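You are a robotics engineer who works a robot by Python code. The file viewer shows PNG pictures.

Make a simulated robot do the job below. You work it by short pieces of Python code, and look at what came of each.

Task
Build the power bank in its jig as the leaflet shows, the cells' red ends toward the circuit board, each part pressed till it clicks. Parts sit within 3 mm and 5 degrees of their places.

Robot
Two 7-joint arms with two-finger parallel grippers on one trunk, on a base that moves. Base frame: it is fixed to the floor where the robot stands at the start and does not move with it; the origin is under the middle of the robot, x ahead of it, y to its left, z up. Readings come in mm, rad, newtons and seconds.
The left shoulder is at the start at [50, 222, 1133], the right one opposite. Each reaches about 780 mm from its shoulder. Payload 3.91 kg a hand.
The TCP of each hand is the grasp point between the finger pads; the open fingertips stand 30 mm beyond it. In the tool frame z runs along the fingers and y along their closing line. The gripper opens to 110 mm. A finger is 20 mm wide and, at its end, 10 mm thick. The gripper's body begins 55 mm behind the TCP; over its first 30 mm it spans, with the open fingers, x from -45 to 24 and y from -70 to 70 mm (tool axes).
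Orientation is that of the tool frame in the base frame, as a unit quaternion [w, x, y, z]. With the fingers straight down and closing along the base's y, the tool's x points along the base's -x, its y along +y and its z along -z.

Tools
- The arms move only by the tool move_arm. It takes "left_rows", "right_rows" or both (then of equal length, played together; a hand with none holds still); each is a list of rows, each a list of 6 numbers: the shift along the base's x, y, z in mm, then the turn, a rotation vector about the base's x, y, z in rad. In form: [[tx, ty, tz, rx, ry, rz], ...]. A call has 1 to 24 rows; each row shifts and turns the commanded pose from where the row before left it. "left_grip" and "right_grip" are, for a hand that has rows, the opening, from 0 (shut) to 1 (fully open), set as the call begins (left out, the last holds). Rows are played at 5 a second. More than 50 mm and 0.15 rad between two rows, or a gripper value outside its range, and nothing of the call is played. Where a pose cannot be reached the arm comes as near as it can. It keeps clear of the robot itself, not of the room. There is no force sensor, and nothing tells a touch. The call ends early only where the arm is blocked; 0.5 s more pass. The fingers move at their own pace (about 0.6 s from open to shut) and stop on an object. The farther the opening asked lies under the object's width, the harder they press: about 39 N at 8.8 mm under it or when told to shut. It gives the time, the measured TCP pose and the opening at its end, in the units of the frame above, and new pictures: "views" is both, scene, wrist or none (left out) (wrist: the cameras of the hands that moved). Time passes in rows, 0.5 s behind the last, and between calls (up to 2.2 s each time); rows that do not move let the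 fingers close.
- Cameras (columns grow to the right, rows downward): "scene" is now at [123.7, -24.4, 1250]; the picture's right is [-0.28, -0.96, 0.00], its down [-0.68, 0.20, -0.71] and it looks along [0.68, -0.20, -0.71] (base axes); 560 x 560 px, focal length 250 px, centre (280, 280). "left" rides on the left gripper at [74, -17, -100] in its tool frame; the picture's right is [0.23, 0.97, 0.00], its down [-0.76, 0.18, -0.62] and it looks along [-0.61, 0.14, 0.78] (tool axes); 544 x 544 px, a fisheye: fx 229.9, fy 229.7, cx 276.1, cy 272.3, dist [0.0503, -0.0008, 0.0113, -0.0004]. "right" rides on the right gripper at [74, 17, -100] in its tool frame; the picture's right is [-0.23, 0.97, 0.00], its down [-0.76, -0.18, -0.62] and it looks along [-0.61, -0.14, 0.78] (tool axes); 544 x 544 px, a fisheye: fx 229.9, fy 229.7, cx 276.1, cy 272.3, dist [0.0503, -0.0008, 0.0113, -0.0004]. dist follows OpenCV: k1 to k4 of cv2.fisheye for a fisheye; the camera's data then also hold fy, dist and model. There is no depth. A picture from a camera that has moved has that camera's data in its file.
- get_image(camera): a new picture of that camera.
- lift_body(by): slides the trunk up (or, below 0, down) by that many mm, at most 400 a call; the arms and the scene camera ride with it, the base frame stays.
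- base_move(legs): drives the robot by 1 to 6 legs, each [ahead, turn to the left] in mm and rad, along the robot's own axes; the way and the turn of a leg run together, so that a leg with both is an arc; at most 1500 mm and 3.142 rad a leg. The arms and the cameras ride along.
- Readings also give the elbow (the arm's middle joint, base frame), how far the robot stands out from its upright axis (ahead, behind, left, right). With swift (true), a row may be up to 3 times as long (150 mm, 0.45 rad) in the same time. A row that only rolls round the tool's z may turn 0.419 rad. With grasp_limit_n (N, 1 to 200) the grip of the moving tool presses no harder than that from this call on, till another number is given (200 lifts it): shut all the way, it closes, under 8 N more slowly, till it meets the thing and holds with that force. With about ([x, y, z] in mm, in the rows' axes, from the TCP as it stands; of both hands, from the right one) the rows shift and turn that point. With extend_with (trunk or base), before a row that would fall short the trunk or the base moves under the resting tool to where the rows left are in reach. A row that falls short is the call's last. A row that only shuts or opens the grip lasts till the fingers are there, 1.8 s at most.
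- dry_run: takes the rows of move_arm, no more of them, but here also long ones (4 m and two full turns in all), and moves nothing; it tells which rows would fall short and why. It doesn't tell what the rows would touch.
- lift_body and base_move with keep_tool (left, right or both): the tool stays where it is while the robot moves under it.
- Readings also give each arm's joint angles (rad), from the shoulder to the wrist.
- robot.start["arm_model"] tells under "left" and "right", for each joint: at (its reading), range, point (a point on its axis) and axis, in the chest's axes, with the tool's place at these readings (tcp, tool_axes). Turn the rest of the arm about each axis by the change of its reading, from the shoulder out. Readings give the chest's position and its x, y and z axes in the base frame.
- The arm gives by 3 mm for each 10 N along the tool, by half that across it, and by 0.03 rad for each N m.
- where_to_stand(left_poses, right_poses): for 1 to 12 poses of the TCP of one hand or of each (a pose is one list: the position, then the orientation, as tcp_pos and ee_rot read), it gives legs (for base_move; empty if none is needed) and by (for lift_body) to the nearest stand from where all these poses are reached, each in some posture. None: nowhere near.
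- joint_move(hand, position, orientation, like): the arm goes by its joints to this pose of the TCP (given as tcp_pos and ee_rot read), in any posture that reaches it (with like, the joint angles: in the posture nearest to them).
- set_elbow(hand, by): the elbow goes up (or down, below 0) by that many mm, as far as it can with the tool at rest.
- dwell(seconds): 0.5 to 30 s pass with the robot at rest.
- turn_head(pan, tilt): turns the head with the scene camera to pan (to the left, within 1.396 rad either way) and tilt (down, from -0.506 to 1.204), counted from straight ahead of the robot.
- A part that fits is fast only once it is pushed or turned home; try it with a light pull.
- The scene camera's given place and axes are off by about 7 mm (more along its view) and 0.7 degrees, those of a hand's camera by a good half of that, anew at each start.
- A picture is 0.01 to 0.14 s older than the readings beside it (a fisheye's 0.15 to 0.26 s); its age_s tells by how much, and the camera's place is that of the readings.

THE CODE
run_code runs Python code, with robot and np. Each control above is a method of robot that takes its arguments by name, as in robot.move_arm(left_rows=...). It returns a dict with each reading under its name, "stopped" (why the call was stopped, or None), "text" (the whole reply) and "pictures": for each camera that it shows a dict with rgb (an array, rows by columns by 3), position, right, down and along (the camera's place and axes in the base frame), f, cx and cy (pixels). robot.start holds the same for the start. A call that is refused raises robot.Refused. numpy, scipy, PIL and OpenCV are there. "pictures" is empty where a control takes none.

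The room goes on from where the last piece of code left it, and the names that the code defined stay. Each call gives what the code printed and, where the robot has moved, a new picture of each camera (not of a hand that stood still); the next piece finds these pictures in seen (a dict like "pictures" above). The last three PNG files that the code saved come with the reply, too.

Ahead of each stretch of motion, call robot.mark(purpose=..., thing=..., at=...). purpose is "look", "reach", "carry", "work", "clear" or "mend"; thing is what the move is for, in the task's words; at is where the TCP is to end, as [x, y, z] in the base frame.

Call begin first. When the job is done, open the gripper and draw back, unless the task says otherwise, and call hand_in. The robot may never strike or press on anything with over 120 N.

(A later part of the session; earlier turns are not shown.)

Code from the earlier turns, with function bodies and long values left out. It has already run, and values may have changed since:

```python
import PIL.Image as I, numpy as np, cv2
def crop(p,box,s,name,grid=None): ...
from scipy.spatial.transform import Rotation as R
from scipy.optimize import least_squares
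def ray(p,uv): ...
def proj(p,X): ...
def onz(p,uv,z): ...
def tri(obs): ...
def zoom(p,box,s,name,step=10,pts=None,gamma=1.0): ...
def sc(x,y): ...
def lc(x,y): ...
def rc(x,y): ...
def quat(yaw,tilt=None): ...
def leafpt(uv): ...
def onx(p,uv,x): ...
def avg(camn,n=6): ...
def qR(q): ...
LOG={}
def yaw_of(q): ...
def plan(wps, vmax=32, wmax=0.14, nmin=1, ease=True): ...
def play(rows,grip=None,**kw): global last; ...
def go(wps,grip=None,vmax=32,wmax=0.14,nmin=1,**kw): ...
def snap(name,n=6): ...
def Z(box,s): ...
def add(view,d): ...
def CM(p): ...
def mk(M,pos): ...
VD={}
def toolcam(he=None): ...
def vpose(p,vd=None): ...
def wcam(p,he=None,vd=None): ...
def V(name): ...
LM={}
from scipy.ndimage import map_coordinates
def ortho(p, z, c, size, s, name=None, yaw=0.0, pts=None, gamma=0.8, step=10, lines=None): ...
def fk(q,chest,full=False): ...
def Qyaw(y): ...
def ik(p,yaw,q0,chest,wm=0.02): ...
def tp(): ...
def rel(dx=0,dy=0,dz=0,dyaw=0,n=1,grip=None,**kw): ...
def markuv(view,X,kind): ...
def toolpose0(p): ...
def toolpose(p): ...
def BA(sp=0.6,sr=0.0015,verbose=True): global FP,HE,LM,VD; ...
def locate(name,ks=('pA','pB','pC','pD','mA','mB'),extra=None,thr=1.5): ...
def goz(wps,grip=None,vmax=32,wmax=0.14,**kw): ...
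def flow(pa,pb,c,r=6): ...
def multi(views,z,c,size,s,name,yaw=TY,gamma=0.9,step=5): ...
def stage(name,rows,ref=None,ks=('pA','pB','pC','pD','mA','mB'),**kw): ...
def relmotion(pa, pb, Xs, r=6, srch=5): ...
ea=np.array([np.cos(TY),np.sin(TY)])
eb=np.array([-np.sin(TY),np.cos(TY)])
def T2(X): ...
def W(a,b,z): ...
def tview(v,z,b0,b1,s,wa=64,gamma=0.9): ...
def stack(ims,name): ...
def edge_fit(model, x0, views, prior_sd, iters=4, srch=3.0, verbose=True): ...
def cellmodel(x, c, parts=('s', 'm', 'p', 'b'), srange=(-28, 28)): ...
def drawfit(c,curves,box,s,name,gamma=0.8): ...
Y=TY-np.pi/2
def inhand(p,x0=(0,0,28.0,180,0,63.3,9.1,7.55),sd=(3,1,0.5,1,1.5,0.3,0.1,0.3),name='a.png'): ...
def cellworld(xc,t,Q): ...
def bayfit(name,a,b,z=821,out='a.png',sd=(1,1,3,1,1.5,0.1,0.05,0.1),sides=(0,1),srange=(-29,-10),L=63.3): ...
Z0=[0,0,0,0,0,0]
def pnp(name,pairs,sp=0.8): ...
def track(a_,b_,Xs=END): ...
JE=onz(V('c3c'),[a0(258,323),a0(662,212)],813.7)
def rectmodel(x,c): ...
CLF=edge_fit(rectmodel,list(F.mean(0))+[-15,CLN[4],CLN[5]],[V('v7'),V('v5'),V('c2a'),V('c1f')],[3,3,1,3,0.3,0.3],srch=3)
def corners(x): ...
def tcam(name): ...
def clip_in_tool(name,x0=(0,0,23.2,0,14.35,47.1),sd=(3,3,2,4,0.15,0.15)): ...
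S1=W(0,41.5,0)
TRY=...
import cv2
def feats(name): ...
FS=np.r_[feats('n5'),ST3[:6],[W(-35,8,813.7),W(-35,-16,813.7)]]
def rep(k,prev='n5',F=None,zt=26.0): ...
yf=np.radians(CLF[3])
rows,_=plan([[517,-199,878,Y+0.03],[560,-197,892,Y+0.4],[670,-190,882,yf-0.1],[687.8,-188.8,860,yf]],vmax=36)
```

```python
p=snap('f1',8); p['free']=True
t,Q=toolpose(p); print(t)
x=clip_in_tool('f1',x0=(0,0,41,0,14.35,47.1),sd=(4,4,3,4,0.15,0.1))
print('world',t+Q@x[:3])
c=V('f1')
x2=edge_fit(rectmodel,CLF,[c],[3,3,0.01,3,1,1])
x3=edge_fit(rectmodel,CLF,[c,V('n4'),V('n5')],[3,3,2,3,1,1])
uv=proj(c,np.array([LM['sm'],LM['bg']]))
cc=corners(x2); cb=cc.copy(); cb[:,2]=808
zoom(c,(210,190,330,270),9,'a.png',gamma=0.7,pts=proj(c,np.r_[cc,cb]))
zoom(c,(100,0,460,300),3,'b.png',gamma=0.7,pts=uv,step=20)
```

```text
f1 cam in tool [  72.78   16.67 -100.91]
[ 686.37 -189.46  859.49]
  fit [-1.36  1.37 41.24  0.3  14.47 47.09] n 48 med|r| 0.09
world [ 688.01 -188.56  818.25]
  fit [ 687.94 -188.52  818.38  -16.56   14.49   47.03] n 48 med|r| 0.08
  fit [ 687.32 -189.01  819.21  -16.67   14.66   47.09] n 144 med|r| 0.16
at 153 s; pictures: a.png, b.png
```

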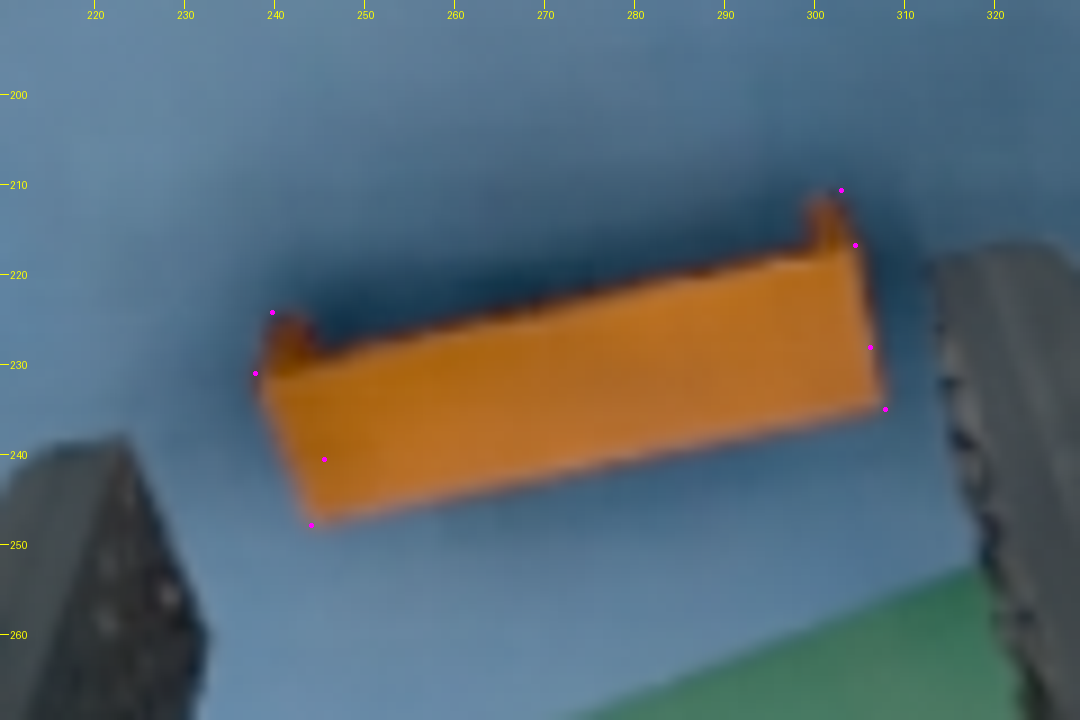

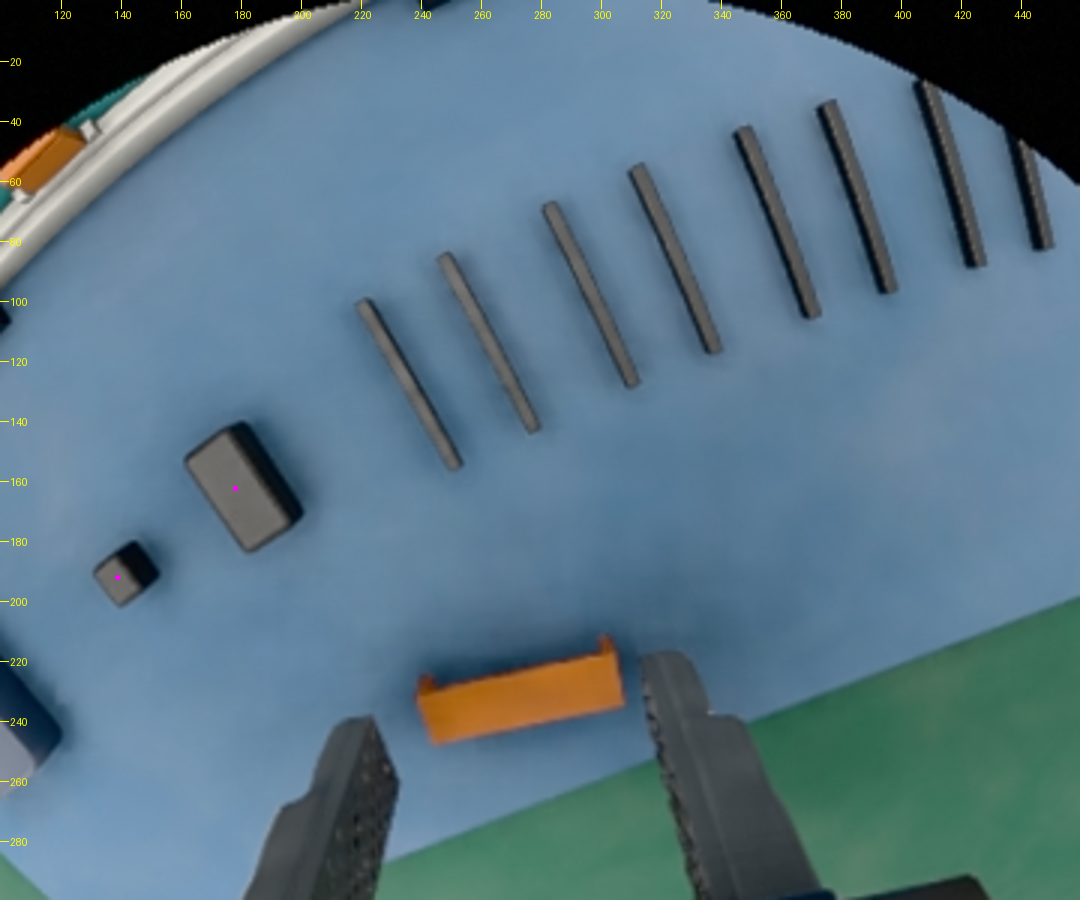

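```python
zoom(V('f1'),(40,10,160,130),8,'b.png',gamma=0.8)
goz([[689.3,-188.0,844.8,yf-0.003]],vmax=8)
p=snap('f2',8); p['free']=True
x=clip_in_tool('f2',x0=(0,0,26,0,14.35,47.1),sd=(4,4,3,4,0.15,0.1))
zoom(V('f2'),(210,195,330,275),9,'a.png',gamma=0.7)
```

```text
t 154.0 cmd [ 689.3 -188.   844.8] -16.51 meas [ 686.3 -189.1  845.2] d [-3.  -1.1  0.4] yaw -16.32 zaxis [-0.0023, -0.0017] w 57.3 q [1.581, 0.606, -1.892, 1.442, -1.518, 1.262, -2.03]
f2 cam in tool [ 72.84  18.09 -98.72]
  fit [ 0.06  0.98 27.96  0.4  14.52 47.09] n 48 med|r| 0.11
at 154 s; pictures: scene, right, b.png, a.png
```

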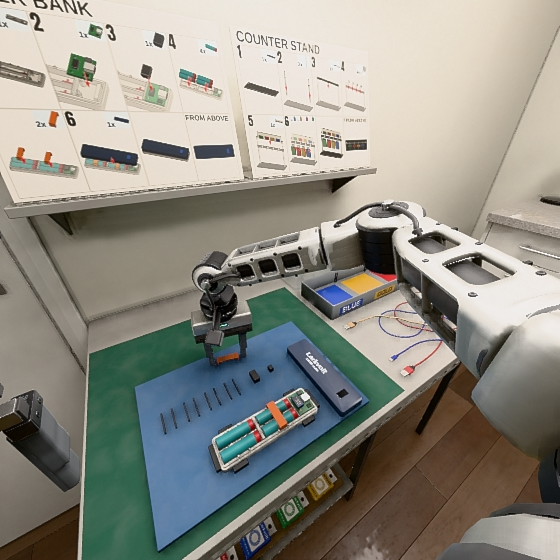

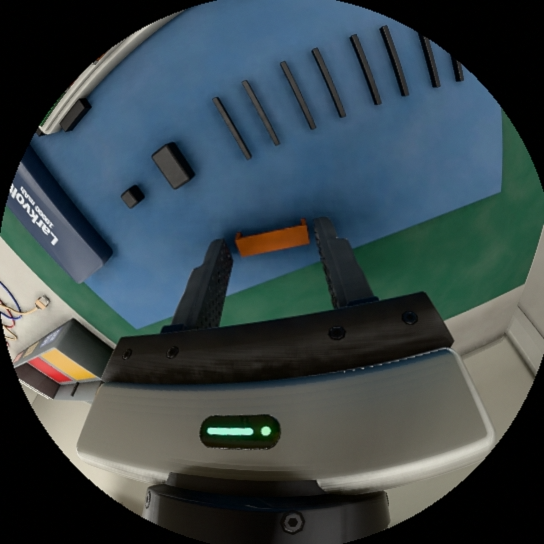

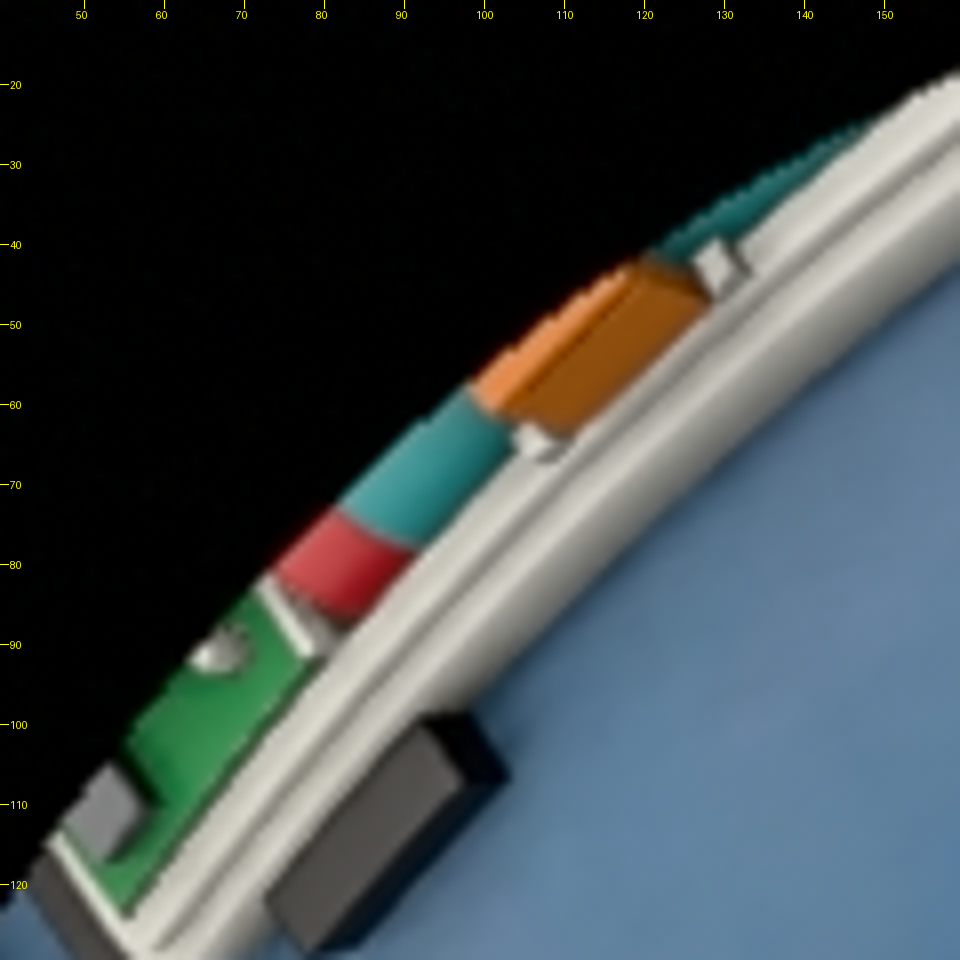

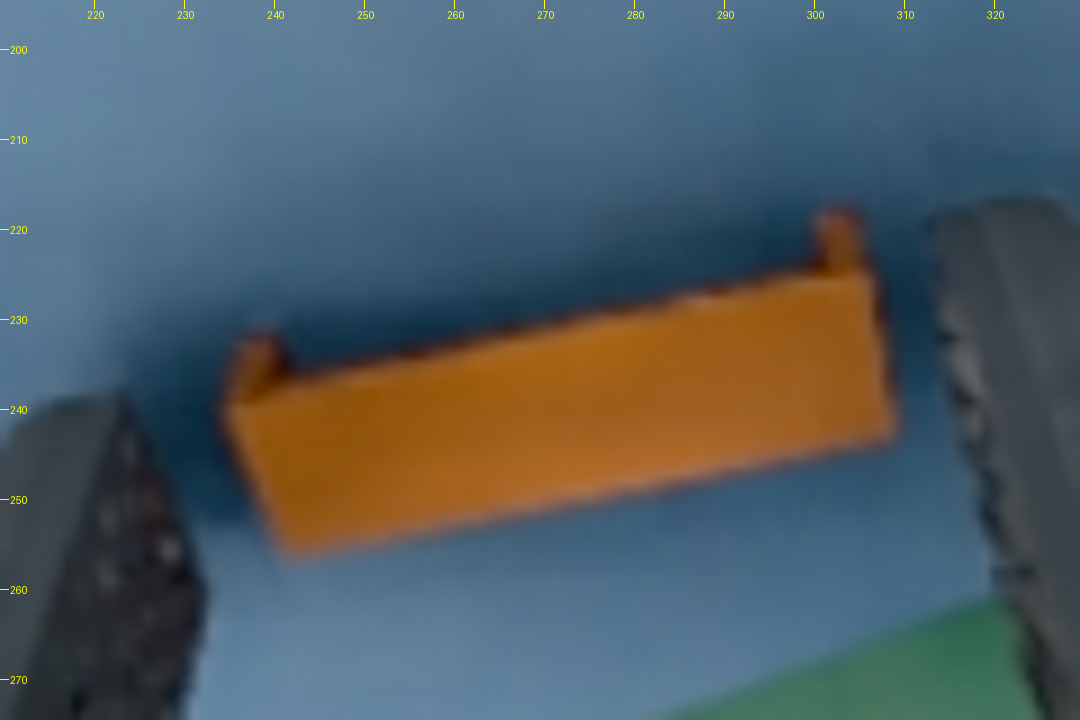

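```python
def feats2(name,cond,zf):
    c=V(name); g=np.array(c['rgb'],np.float32).mean(-1)
    P=cv2.goodFeaturesToTrack(g,200,0.02,6,blockSize=5).reshape(-1,2).astype(float)
    T=np.array([T2(x) for x in onz(c,P,812.0)])
    m=cond(T)&(np.hypot(P[:,0]-276,P[:,1]-272)<250)
    return np.array([onz(c,P[i:i+1],zf(T[i]))[0] for i in np.where(m)[0]])
FR=feats2('f1',lambda T:(T[:,0]>70)&(T[:,0]<135)&(T[:,1]>-10)&(T[:,1]<200),lambda T:815.0 if T[1]<50 else 811.0)
p=snap('f2',8); p['free']=True
print(len(FR),relmotion(LOG['f1'],LOG['f2'],FR,r=5,srch=14))
x=clip_in_tool('f2',x0=(0,0,26,0,14.35,47.1),sd=(4,4,3,4,0.15,0.1))
print(toolpose(LOG['f2'])[0])
```

```text
f2 cam in tool [ 72.84  18.09 -98.72]
20 (array([  0.97,   0.06, -12.55]), array([-0.01,  0.13,  0.04]), np.float64(0.1703797156037176))
  fit [ 0.07  0.98 27.95  0.4  14.52 47.09] n 48 med|r| 0.12
[ 687.39 -188.34  844.22]
at 154 s; pictures: none, as the robot has not moved
```

```python
play([[0.25,0.9,-2.4,0,0,-0.003]])
```

```text
t 154.6 cmd [ 689.55 -187.1   842.4 ] -16.68 meas [ 687.7 -187.6  843.1] d [-1.85 -0.5   0.7 ] yaw -16.32 zaxis [-0.0023, -0.0017] w 57.3 q [1.576, 0.6, -1.894, 1.433, -1.52, 1.258, -2.032]
at 155 s; pictures: scene
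```

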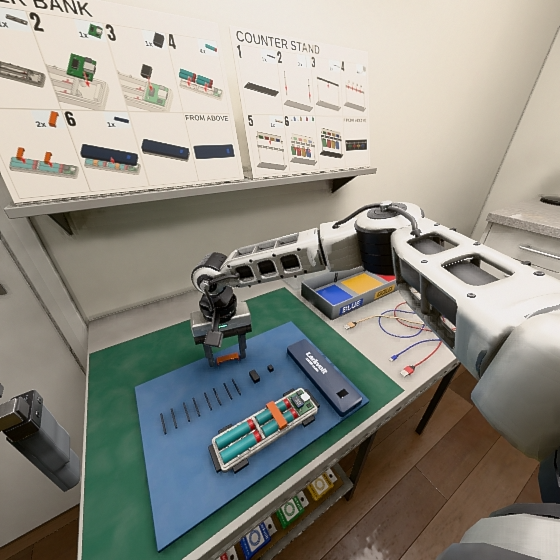

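```python
p=snap('f3',8); p['free']=True
print(relmotion(LOG['f2'],LOG['f3'],FR,r=5,srch=7))
x=clip_in_tool('f3',x0=(0,0,26,0,14.35,47.1),sd=(4,4,3,4,0.15,0.1))
if 24.3<x[2]<26.6 and abs(x[1])<1.2:
    play([Z0],grip=0.0,grasp_limit_n=38)
```

```text
f3 cam in tool [  72.09   16.22 -100.01]
(array([ 0.36,  1.29, -3.8 ]), array([ 0.07, -0.12,  0.02]), np.float64(0.076222672459759))
  fit [ 0.26 -0.28 23.73  0.4  14.53 47.09] n 48 med|r| 0.09
at 155 s; pictures: none, as the robot has not moved
```

```python
play([[0,0,1.5,0,0,0]])
play([Z0],grip=0.0,grasp_limit_n=38)
```

```text
t 155.0 cmd [ 689.55 -187.1   843.9 ] -16.68 meas [ 686.7 -187.4  844.4] d [-2.85 -0.3   0.5 ] yaw -16.32 zaxis [-0.0023, -0.0017] w 57.3 q [1.58, 0.602, -1.892, 1.44, -1.52, 1.262, -2.026]
t 156.1 cmd [ 689.55 -187.1   843.9 ] -16.68 meas [ 686.7 -185.8  845.5] d [-2.85  1.3   1.6 ] yaw -16.8 zaxis [-0.0023, -0.0017] w 46.3 q [1.58, 0.6, -1.89, 1.436, -1.52, 1.264, -2.021]
at 156 s; pictures: scene, right
```

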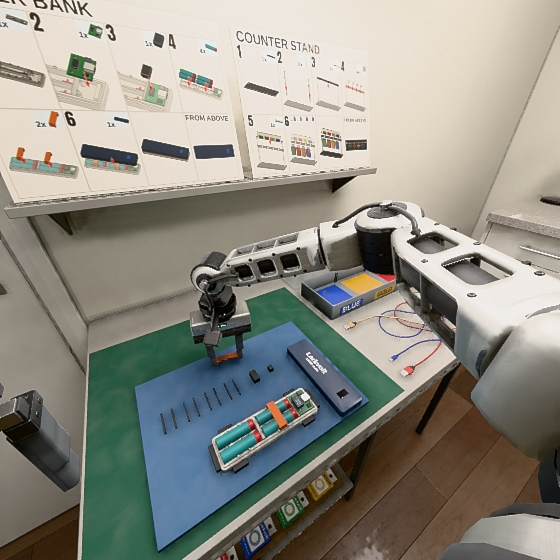

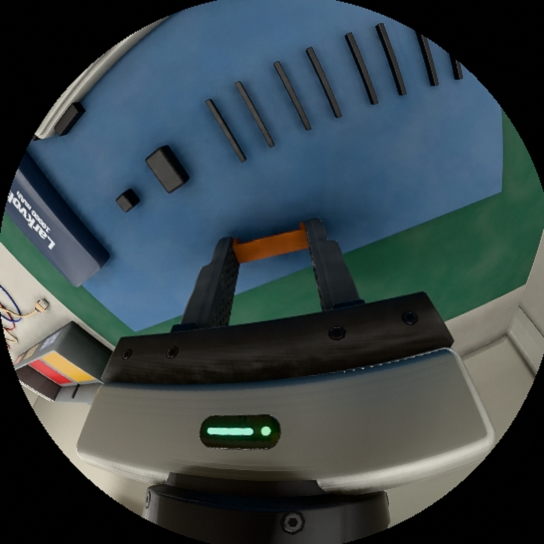

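```python
p=snap('f4',8); p['free']=True
print(relmotion(LOG['f3'],LOG['f4'],FR,r=5,srch=7))
x=clip_in_tool('f4',x0=(0,0,25,0,14.35,46.75),sd=(4,4,3,4,0.15,0.1))
x=clip_in_tool('f4',x0=(0,0,25,0,14.35,46.75),sd=(4,4,0.01,4,0.15,0.3))
a=zoom(V('f3'),(220,205,320,268),10,'a.png',gamma=0.7); b=zoom(V('f4'),(220,205,320,268),10,'a.png',gamma=0.7)
o=I.new('RGB',(1000,1260)); o.paste(a,(0,0)); o.paste(b,(0,630)); o.save('a.png')
```

```text
f4 cam in tool [ 71.82  16.38 -99.12]
(array([0.26, 1.12, 1.3 ]), array([-0.06, -0.15, -0.45]), np.float64(0.06510705280044651))
  fit [ 0.01 -0.24 21.97 -1.34 14.44 46.74] n 48 med|r| 0.1
  fit [-1.82 -0.76 25.   -1.33 14.81 47.87] n 48 med|r| 0.11
at 156 s; pictures: a.png
```

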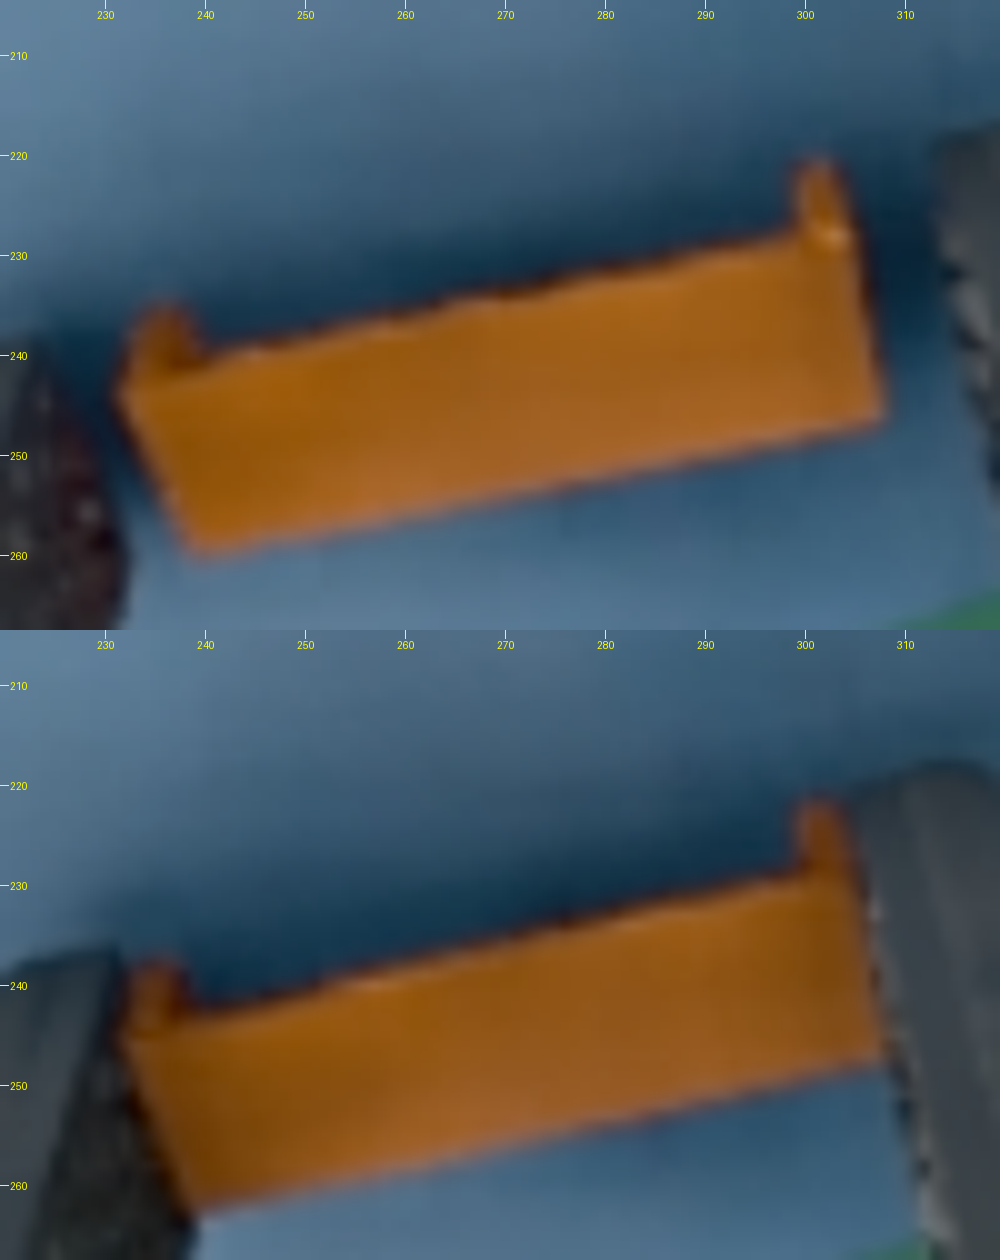

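```python
S2=W(0,113.5,0); print(S2)
robot.mark(purpose='carry',thing='second clip',at=[float(S2[0]),float(S2[1]),854.5])
P2=W(1.0,113.6,0)
goz([[684,-185.5,868,yf-0.05],[600,-155,886,(yf+Y)/2],[P2[0]+6,P2[1]-2,876,Y+0.1],[P2[0],P2[1],861,Y+0.005]],vmax=32)
```

```text
[ 519.23 -128.13    0.  ]
t 158.9 cmd [ 520.23 -128.09  861.  ] -93.49 meas [ 516.8 -126.9  861.1] d [-3.43  1.19  0.1 ] yaw -93.4 zaxis [0.0001, 0.0028] w 46.3 q [1.616, 0.696, -1.941, 2.152, -1.731, 1.264, -0.038]
at 159 s; pictures: scene, right
```

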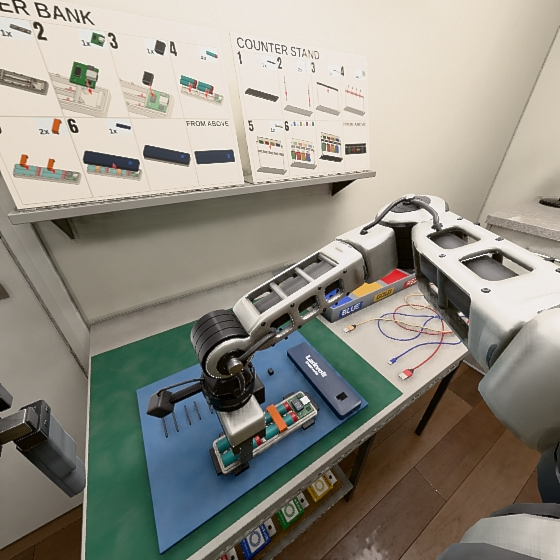

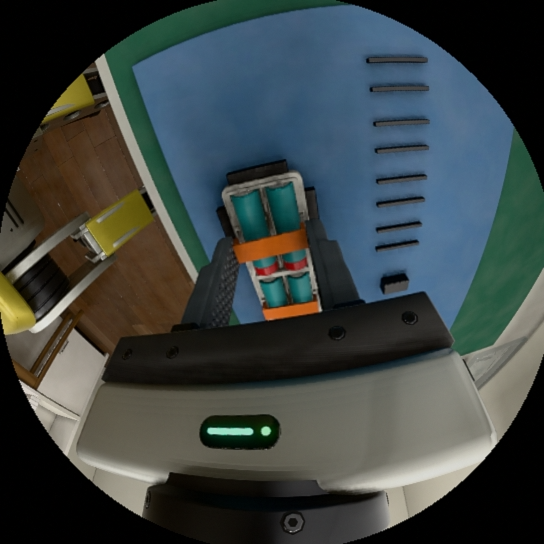

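```python
p=snap('f5',10); p['free']=True
x=clip_in_tool('f5',x0=(0,0,22.3,0,14.35,46.75),sd=(4,4,3,4,0.15,0.1))
c=V('f5'); nb=np.array([W(a,b,822) for a in(-22.5,22.5) for b in(104.3,122.7)])
uv=proj(c,np.r_[np.array([LM[k] for k in ['j1','j2','j3','j4','j5','j6','pegA','pegB','sm','bg']]),JE,nb]); print(uv.round(1))
zoom(c,(205,150,345,290),8,'a.png',pts=uv,gamma=0.7)
zoom(c,(230,230,430,350),6,'b.png',pts=uv,gamma=0.7)
```

```text
f5 cam in tool [  71.98   17.97 -100.6 ]
  fit [-0.21 -0.24 22.08 -1.92 14.34 46.75] n 48 med|r| 0.15
[[332.5 329.5]
 [331.4 316. ]
 [320.5 343.1]
 [215.8 210.6]
 [227.2 238.8]
 [320.3 219.4]
 [284.6 336. ]
 [313.4 331.6]
 [393.4 312.9]
 [397.9 286.7]
 [225.9 175.2]
 [287.1 159.8]
 [245.  250.9]
 [237.  229.1]
 [306.5 238.5]
 [302.1 215.1]]
at 159 s; pictures: a.png, b.png
```

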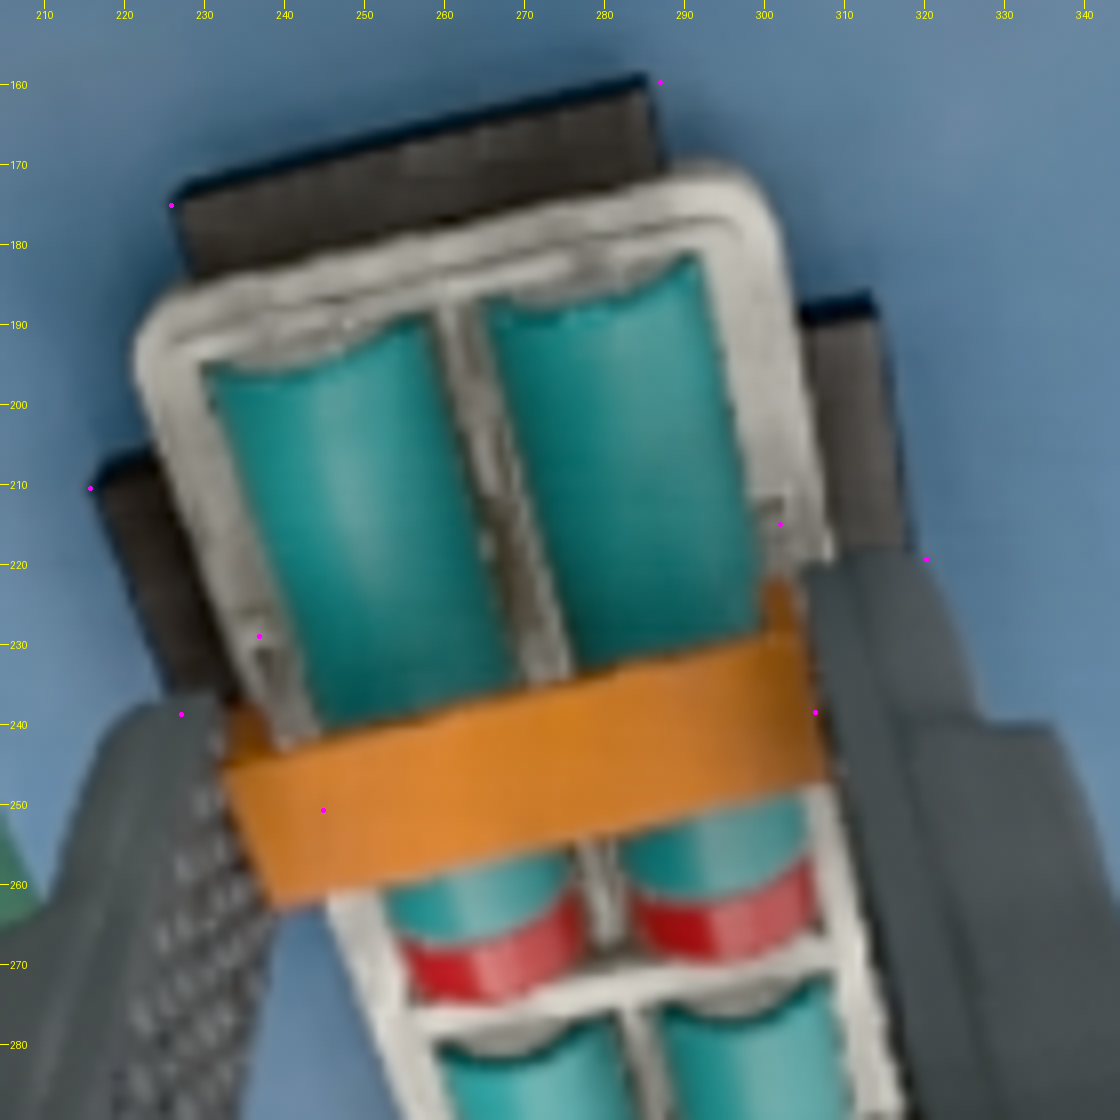

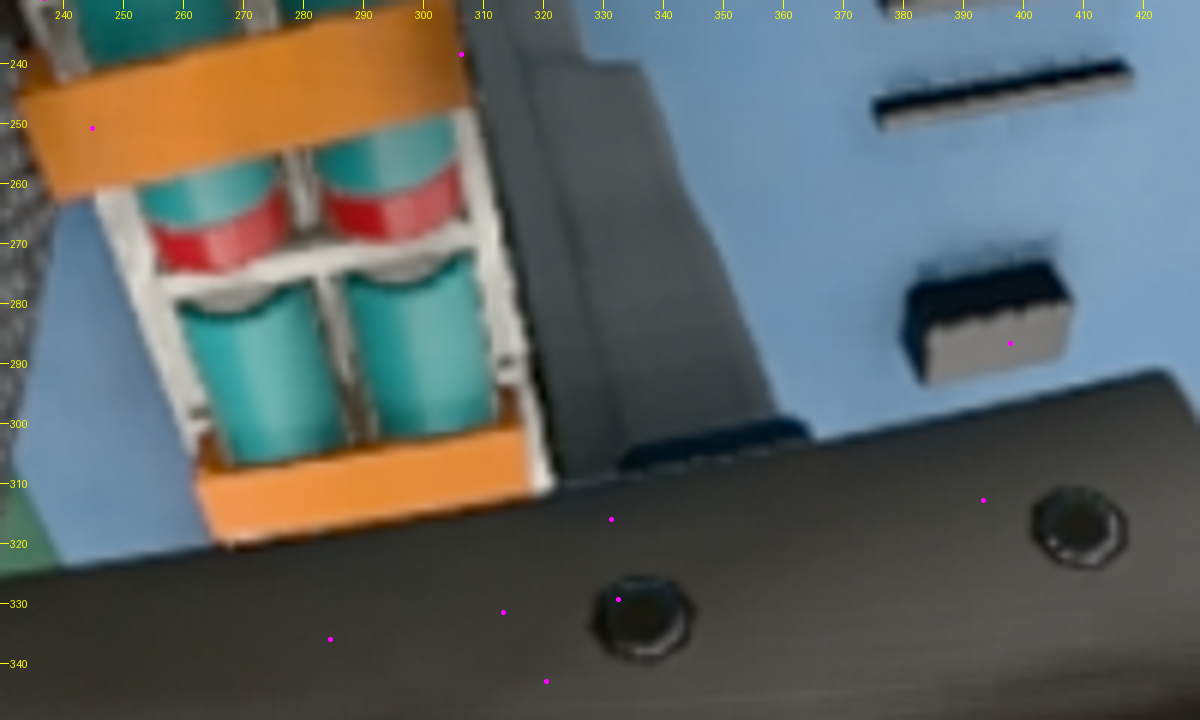

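```python
from scipy.ndimage import spline_filter
def register(ref,name,Xs,r=3.5,srch=4,sp=1.5,store=True,verbose=True):
    # planar (horizontal) patches around Xs, compared through both cameras
    ca=V(ref); A=spline_filter(np.array(ca['rgb'],float).mean(-1),3); B=spline_filter(np.array(LOG[name]['rgb'],float).mean(-1),3)
    g=np.arange(-r,r+.01,0.5); G=np.stack(np.meshgrid(g,g,[0.0],indexing='ij'),-1).reshape(-1,3)
    cb=V(name); pairs=[]
    for X in Xs:
        ua=proj(ca,X+G); ub=proj(cb,X+G)
        if np.hypot(*(ub-[276,272]).T).max()>262 or np.hypot(*(ua-[276,272]).T).max()>262: continue
        a=map_coordinates(A,[ua[:,1],ua[:,0]],order=3,prefilter=False); a=(a-a.mean())/a.std()
        def res(d):
            b=map_coordinates(B,[ub[:,1]+d[1],ub[:,0]+d[0]],order=3,prefilter=False); return (b-b.mean())/(b.std()+1e-6)-a
        best=min(([x,y] for x in range(-srch,srch+1) for y in range(-srch,srch+1)),key=lambda d:(res(d)**2).sum())
        s=least_squares(res,np.array(best,float)+0.01)
        if (s.fun**2).mean()<0.25: pairs.append((X,proj(cb,X)[0]+s.x))
    p=LOG[name]; base=toolpose(p); tc=toolcam(); X=np.array([a for a,b in pairs]); U=np.array([b for a,b in pairs])
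    def res(vd):
        t=base[0]+vd[:3]; Q=R.from_rotvec(vd[3:]).as_matrix()@base[1]
        return np.r_[(proj(tc,(X-t)@Q)-U).ravel()/0.3,vd[:3]/sp,vd[3:]/0.004]
    s=least_squares(res,np.zeros(6),loss='soft_l1',x_scale='jac')
    if store: VD[name]=s.x
    t,Q=vpose(p,s.x)
    if verbose: print(name,'<-',ref,'n',len(X),'tool',T2(t),'-cmd',t-p['cmd'],'yaw %.2f'%np.degrees(np.arctan2(-Q[0,1],Q[1,1])),'zax',Q[:2,2].round(4).tolist(),'res %.2f'%(np.median(np.abs(res(s.x)[:-6]))*0.3))
    return t,Q
railc=lambda T:(T[:,0]>70)&(T[:,0]<135)&(T[:,1]>-10)&(T[:,1]<240)
JG=np.array([JE[0],JE[1],LM['j4'],W(34.8,138.2,813.7)])
for ref in ['c4c','c3c','c4d','n5']:
    F=np.r_[feats2(ref,railc,lambda T:816.0 if T[1]<50 else 811.0),JG]
    t,Q=register(ref,'f5',F,store=False)
```

```text
f5 <- c4c n 25 tool [ -0.2  114.49 862.  ] -cmd [-1.13  0.97  1.  ] yaw -92.89 zax [0.0028, 0.0022] res 0.08
f5 <- c3c n 21 tool [  0.24 114.61 862.73] -cmd [-0.69  1.06  1.73] yaw -92.85 zax [-0.0005, 0.0027] res 0.08
f5 <- c4d n 23 tool [ -0.42 114.6  862.15] -cmd [-1.35  1.09  1.15] yaw -92.80 zax [0.0077, 0.0019] res 0.08
f5 <- n5 n 14 tool [  0.36 113.24 863.5 ] -cmd [-0.66 -0.31  2.5 ] yaw -93.08 zax [-0.0024, 0.0098] res 0.25
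at 159 s; pictures: none, as the robot has not moved
```

```python
F5=np.r_[feats2('c4c',railc,lambda T:816.0 if T[1]<50 else 811.0),JG]
t,Q=register('c4c','f5',F5)
c=V('f5'); za=Z((205,150),8); zb=Z((230,230),6)
print('nub tops',[T2(X).tolist() for X in onz(c,np.array([za(257,628),za(770,522)]),822)])
print('clip1 nubs',[T2(X).tolist() for X in onz(c,np.array([zb(200,428),zb(506,376)]),822)])
print('leg fronts',[T2(X).tolist() for X in onz(c,np.array([za(245,706),za(777,575)]),t[2]-33)])
x=clip_in_tool('f5',x0=(0,0,22.1,0,14.35,46.75),sd=(4,4,0.01,4,0.15,0.3)); print(T2(t+Q@x[:3]))
# tray outline
def traym(x,c):
    y=np.radians(x[2]); u=np.array([np.cos(y),np.sin(y)]); v=np.array([-np.sin(y),np.cos(y)])
    f=lambda a,b,z:W(*(np.array([x[0],x[1]+113.5])+a*u+(b-113.5)*v),z)
    return [np.array([f(-26.7,b,817) for b in np.r_[np.linspace(55,95,8),np.linspace(128,144,6)]]),np.array([f(26.7,b,817) for b in np.linspace(125,144,8)]),np.array([f(a,151,817) for a in np.linspace(-18,18,10)])]
for v in ['c4c','c3c','f5']: edge_fit(traym,[0,0,0],[V(v)],[2,2,1])
```

```text
f5 <- c4c n 25 tool [ -0.2  114.49 862.  ] -cmd [-1.13  0.97  1.  ] yaw -92.89 zax [0.0028, 0.0022] res 0.08
nub tops [[-22.06, 123.3, 822.0], [22.44, 123.28, 822.0]]
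clip1 nubs [[-22.22, 50.83, 822.0], [22.46, 51.14, 822.0]]
leg fronts [[-23.26, 119.76, 829.0], [22.07, 121.81, 829.0]]
  fit [-0.22 -0.24 22.1  -1.92 14.34 46.76] n 48 med|r| 0.14
[ -0.37 114.32 839.9 ]
  fit [ 0.11  0.79 -0.47] n 32 med|r| 0.25
  fit [ 0.95  1.04 -0.16] n 26 med|r| 0.26
  fit [ 0.56  0.98 -0.52] n 31 med|r| 0.21
at 159 s; pictures: none, as the robot has not moved
```

```python
d=0.8*ea-0.3*eb
play([[d[0],d[1],-2.6,0,0,np.radians(-1.9)],[0,0,-2.4,0,0,0],Z0,Z0])
p=snap('f6',10)
def rep2(k,zt=22.1):
    t,Q=register('c4c',k,F5)
    x=clip_in_tool(k,sd=(3,3,0.01,4,0.15,0.3),x0=(0,0,zt,0,14.35,46.75))
    ty=np.degrees(np.arctan2(-Q[0,1],Q[1,1]))
    print('clip top centre',T2(t+Q@x[:3]),'rel yaw %.2f'%(ty-x[3]+93.78)); return t,Q
rep2('f6')
zoom(V('f6'),(220,205,320,268),11,'a.png',gamma=0.7)
```

```text
t 159.8 cmd [ 521.01 -128.44  856.  ] -95.39 meas [ 518.8 -127.4  856.6] d [-2.21  1.04  0.6 ] yaw -95.27 zaxis [0.0003, 0.0056] w 46.3 q [1.606, 0.698, -1.944, 2.142, -1.742, 1.257, -0.012]
f6 cam in tool [ 71.86  18.41 -99.7 ]
f6 <- c4c n 26 tool [  0.86 114.1  856.08] -cmd [-0.88  0.86  0.08] yaw -95.52 zax [0.0022, 0.006] res 0.09
  fit [-0.3  -0.23 22.1  -1.98 14.32 46.78] n 48 med|r| 0.21
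clip top centre [  0.66 113.95 833.98] rel yaw 0.23
at 160 s; pictures: scene, right, a.png
```

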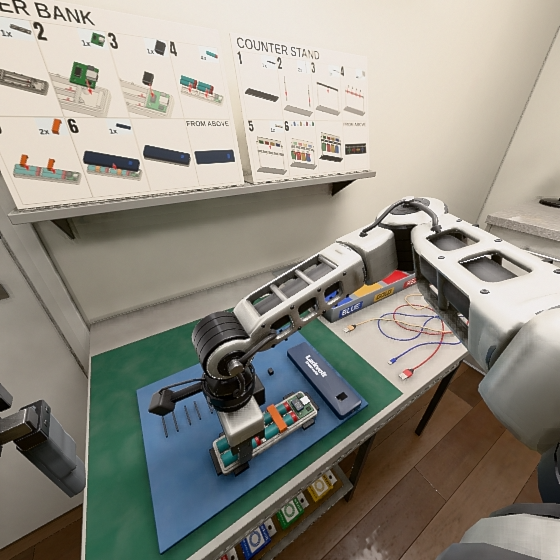

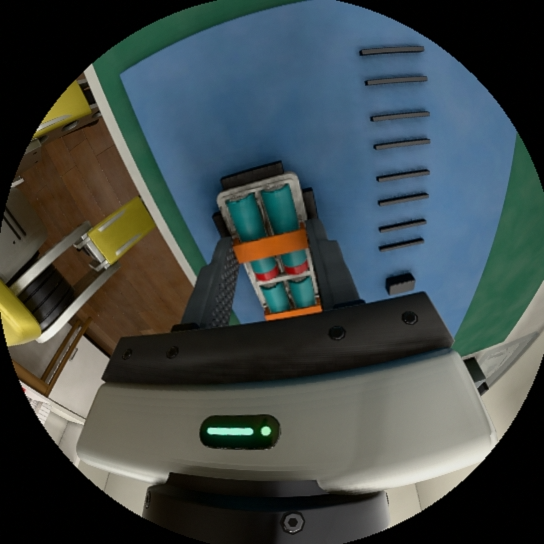

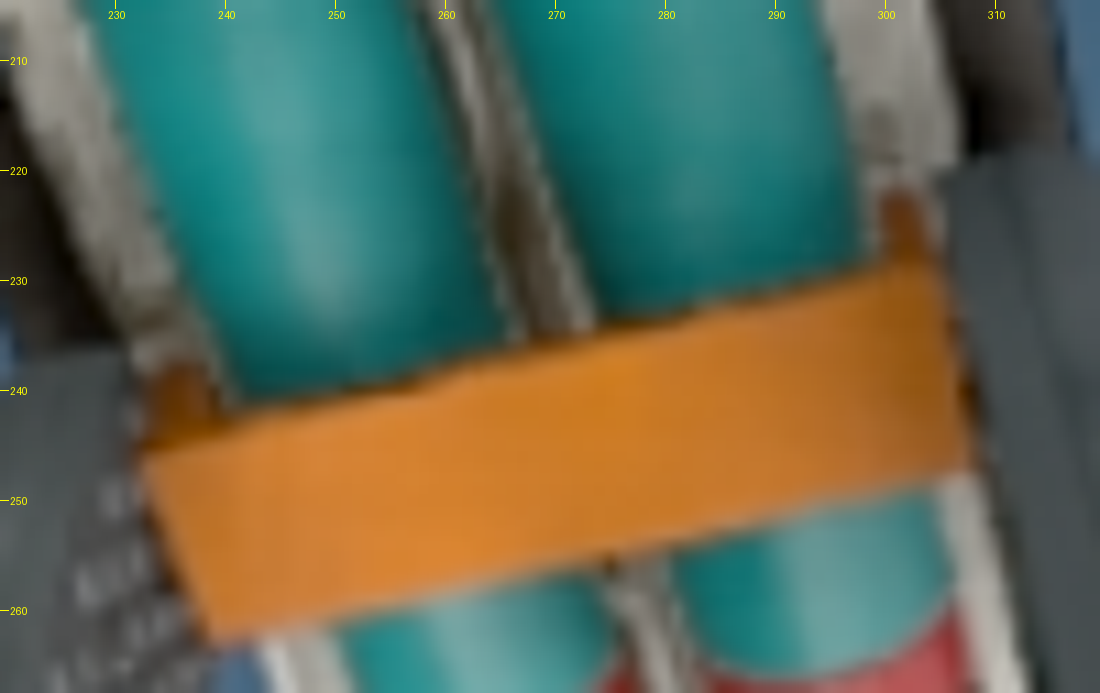

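```python
d=-0.4*ea-0.15*eb
play([[d[0],d[1],-0.8,0,0,np.radians(0.7)],[0,0,-2.0,0,0,0],Z0,Z0])
p=snap('f7',10); rep2('f7')
zoom(V('f7'),(220,205,320,268),11,'a.png',gamma=0.7)
```

```text
t 160.7 cmd [ 520.6  -128.57  853.2 ] -94.69 meas [ 519.  -128.7  854.1] d [-1.6  -0.13  0.9 ] yaw -94.78 zaxis [0.0016, 0.0042] w 46.3 q [1.602, 0.695, -1.946, 2.14, -1.747, 1.257, -0.021]
f7 cam in tool [  72.9    18.25 -101.97]
f7 <- c4c n 26 tool [  0.68 114.3  854.44] -cmd [-0.64  1.2   1.24] yaw -94.90 zax [-0.0005, 0.0008] res 0.07
  fit [-0.29 -0.22 22.1  -1.5  14.3  46.74] n 48 med|r| 0.23
clip top centre [  0.44 114.03 832.34] rel yaw 0.38
at 161 s; pictures: scene, a.png
```

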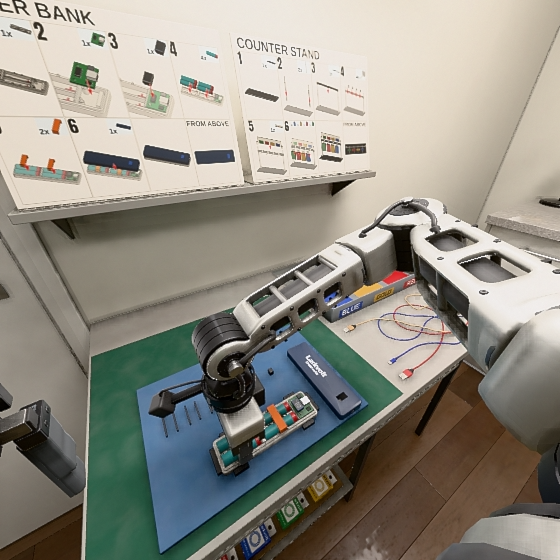

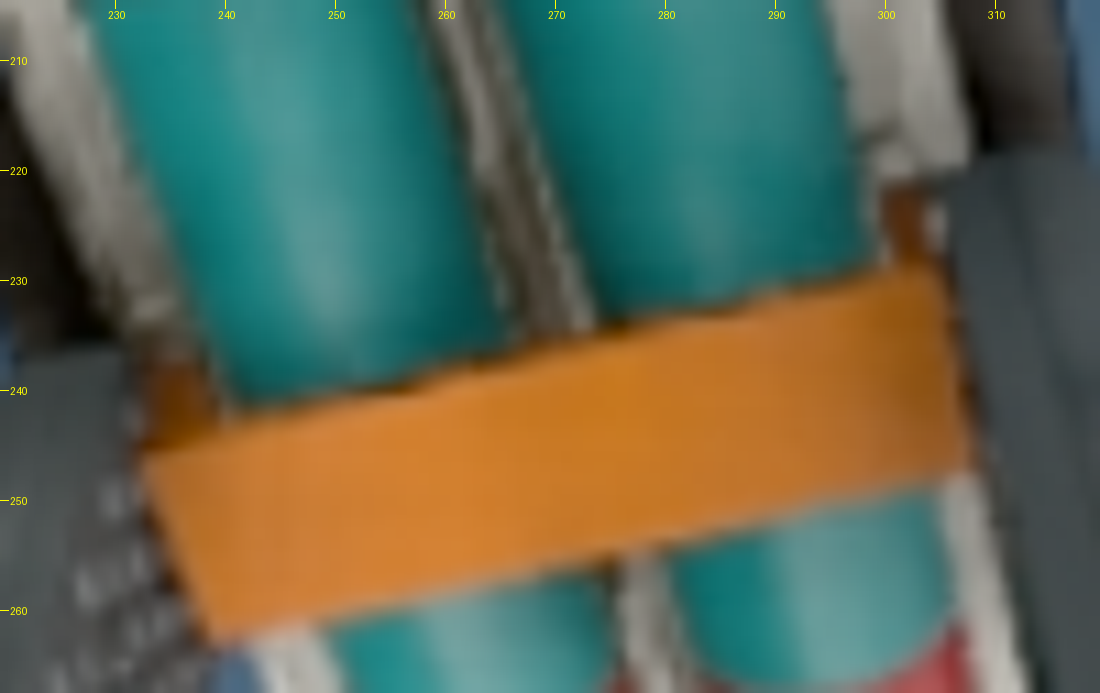

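```python
robot.mark(purpose='work',thing='second clip',at=[float(S2[0]),float(S2[1]),853])
play([[-0.1,0,-3.6,0,0,0],[0,0,-3.6,0,0,0],[0,0,-3.4,0,0,0],Z0,Z0])
p=snap('f8',10); rep2('f8')
TR2=np.array([W(-11.2,88,827.8),W(11.2,88,827.8),W(-11.2,83,826),W(11.2,83,826),W(-20,77.5,823.3),W(20,77.5,823.3),W(0,76,823.3),W(-22.5,50.9,822),W(22.5,50.9,822),W(-20,145,820),W(20,145,820),W(0,146,820),W(-20,48,831),W(20,48,831)])
print('hand vs tray',relmotion(LOG['f7'],LOG['f8'],TR2,r=5))
zoom(V('f8'),(220,205,320,268),11,'a.png',gamma=0.7)
```

```text
t 161.8 cmd [ 520.5  -128.57  842.6 ] -94.69 meas [ 518.5 -128.4  852.9] d [-2.    0.17 10.3 ] yaw -94.62 zaxis [0.0085, -0.0003] w 46.3 q [1.595, 0.691, -1.946, 2.136, -1.759, 1.257, -0.017]
f8 cam in tool [  73.83   18.98 -101.52]
f8 <- c4c n 24 tool [  0.43 114.61 853.01] -cmd [-0.77  1.53 10.41] yaw -94.82 zax [0.0078, 0.001] res 0.08
  fit [-0.56 -0.23 22.1  -1.33 14.28 46.79] n 48 med|r| 0.17
clip top centre [  0.35 114.09 830.91] rel yaw 0.29
hand vs tray (array([-0.08,  0.18, -1.76]), array([-0.57, -0.56,  0.19]), np.float64(0.12717513430810629))
at 162 s; pictures: scene, a.png
```

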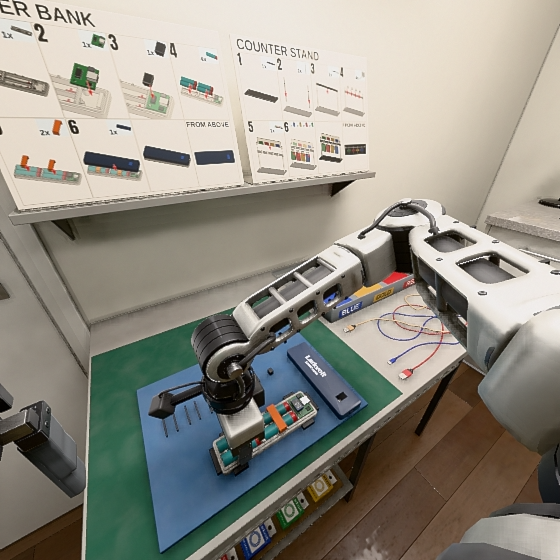

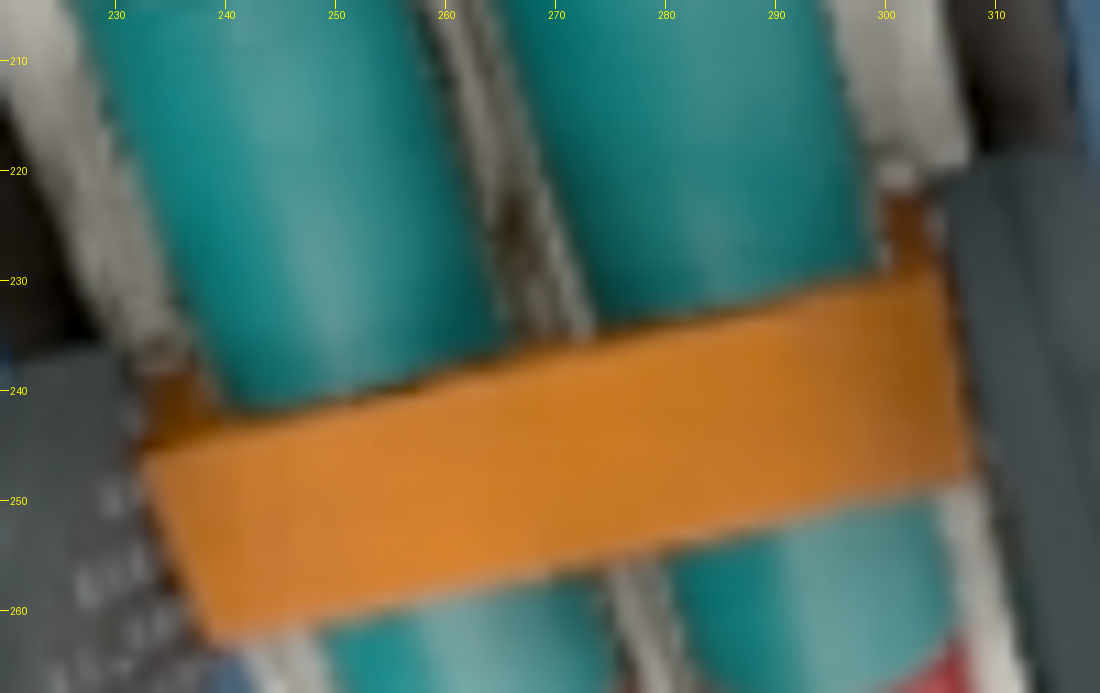

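```python
play([[0,0,5,0,0,0],[0,0,5,0,0,0],[0,0,2.8,0,0,0],Z0,Z0])
p=snap('f9',10); rep2('f9')
print('hand vs tray',relmotion(LOG['f8'],LOG['f9'],TR2,r=5))
zoom(V('f9'),(220,205,320,268),11,'a.png',gamma=0.7)
```

```text
t 162.9 cmd [ 520.5  -128.57  855.4 ] -94.69 meas [ 518.4 -127.3  854. ] d [-2.1   1.27 -1.4 ] yaw -94.62 zaxis [-0.0012, 0.0043] w 46.3 q [1.597, 0.696, -1.943, 2.142, -1.749, 1.26, -0.023]
f9 cam in tool [  72.24   18.32 -100.73]
f9 <- c4c n 24 tool [  0.28 114.15 853.76] -cmd [-0.95  1.07 -1.64] yaw -94.78 zax [0.0001, 0.0026] res 0.08
  fit [-0.61 -0.23 22.1  -1.38 14.23 46.78] n 48 med|r| 0.19
clip top centre [  0.04 113.6  831.66] rel yaw 0.38
hand vs tray (array([0.04, 0.  , 0.04]), array([-0.11, -0.15, -0.  ]), np.float64(0.05948115444616225))
at 163 s; pictures: scene, a.png
```

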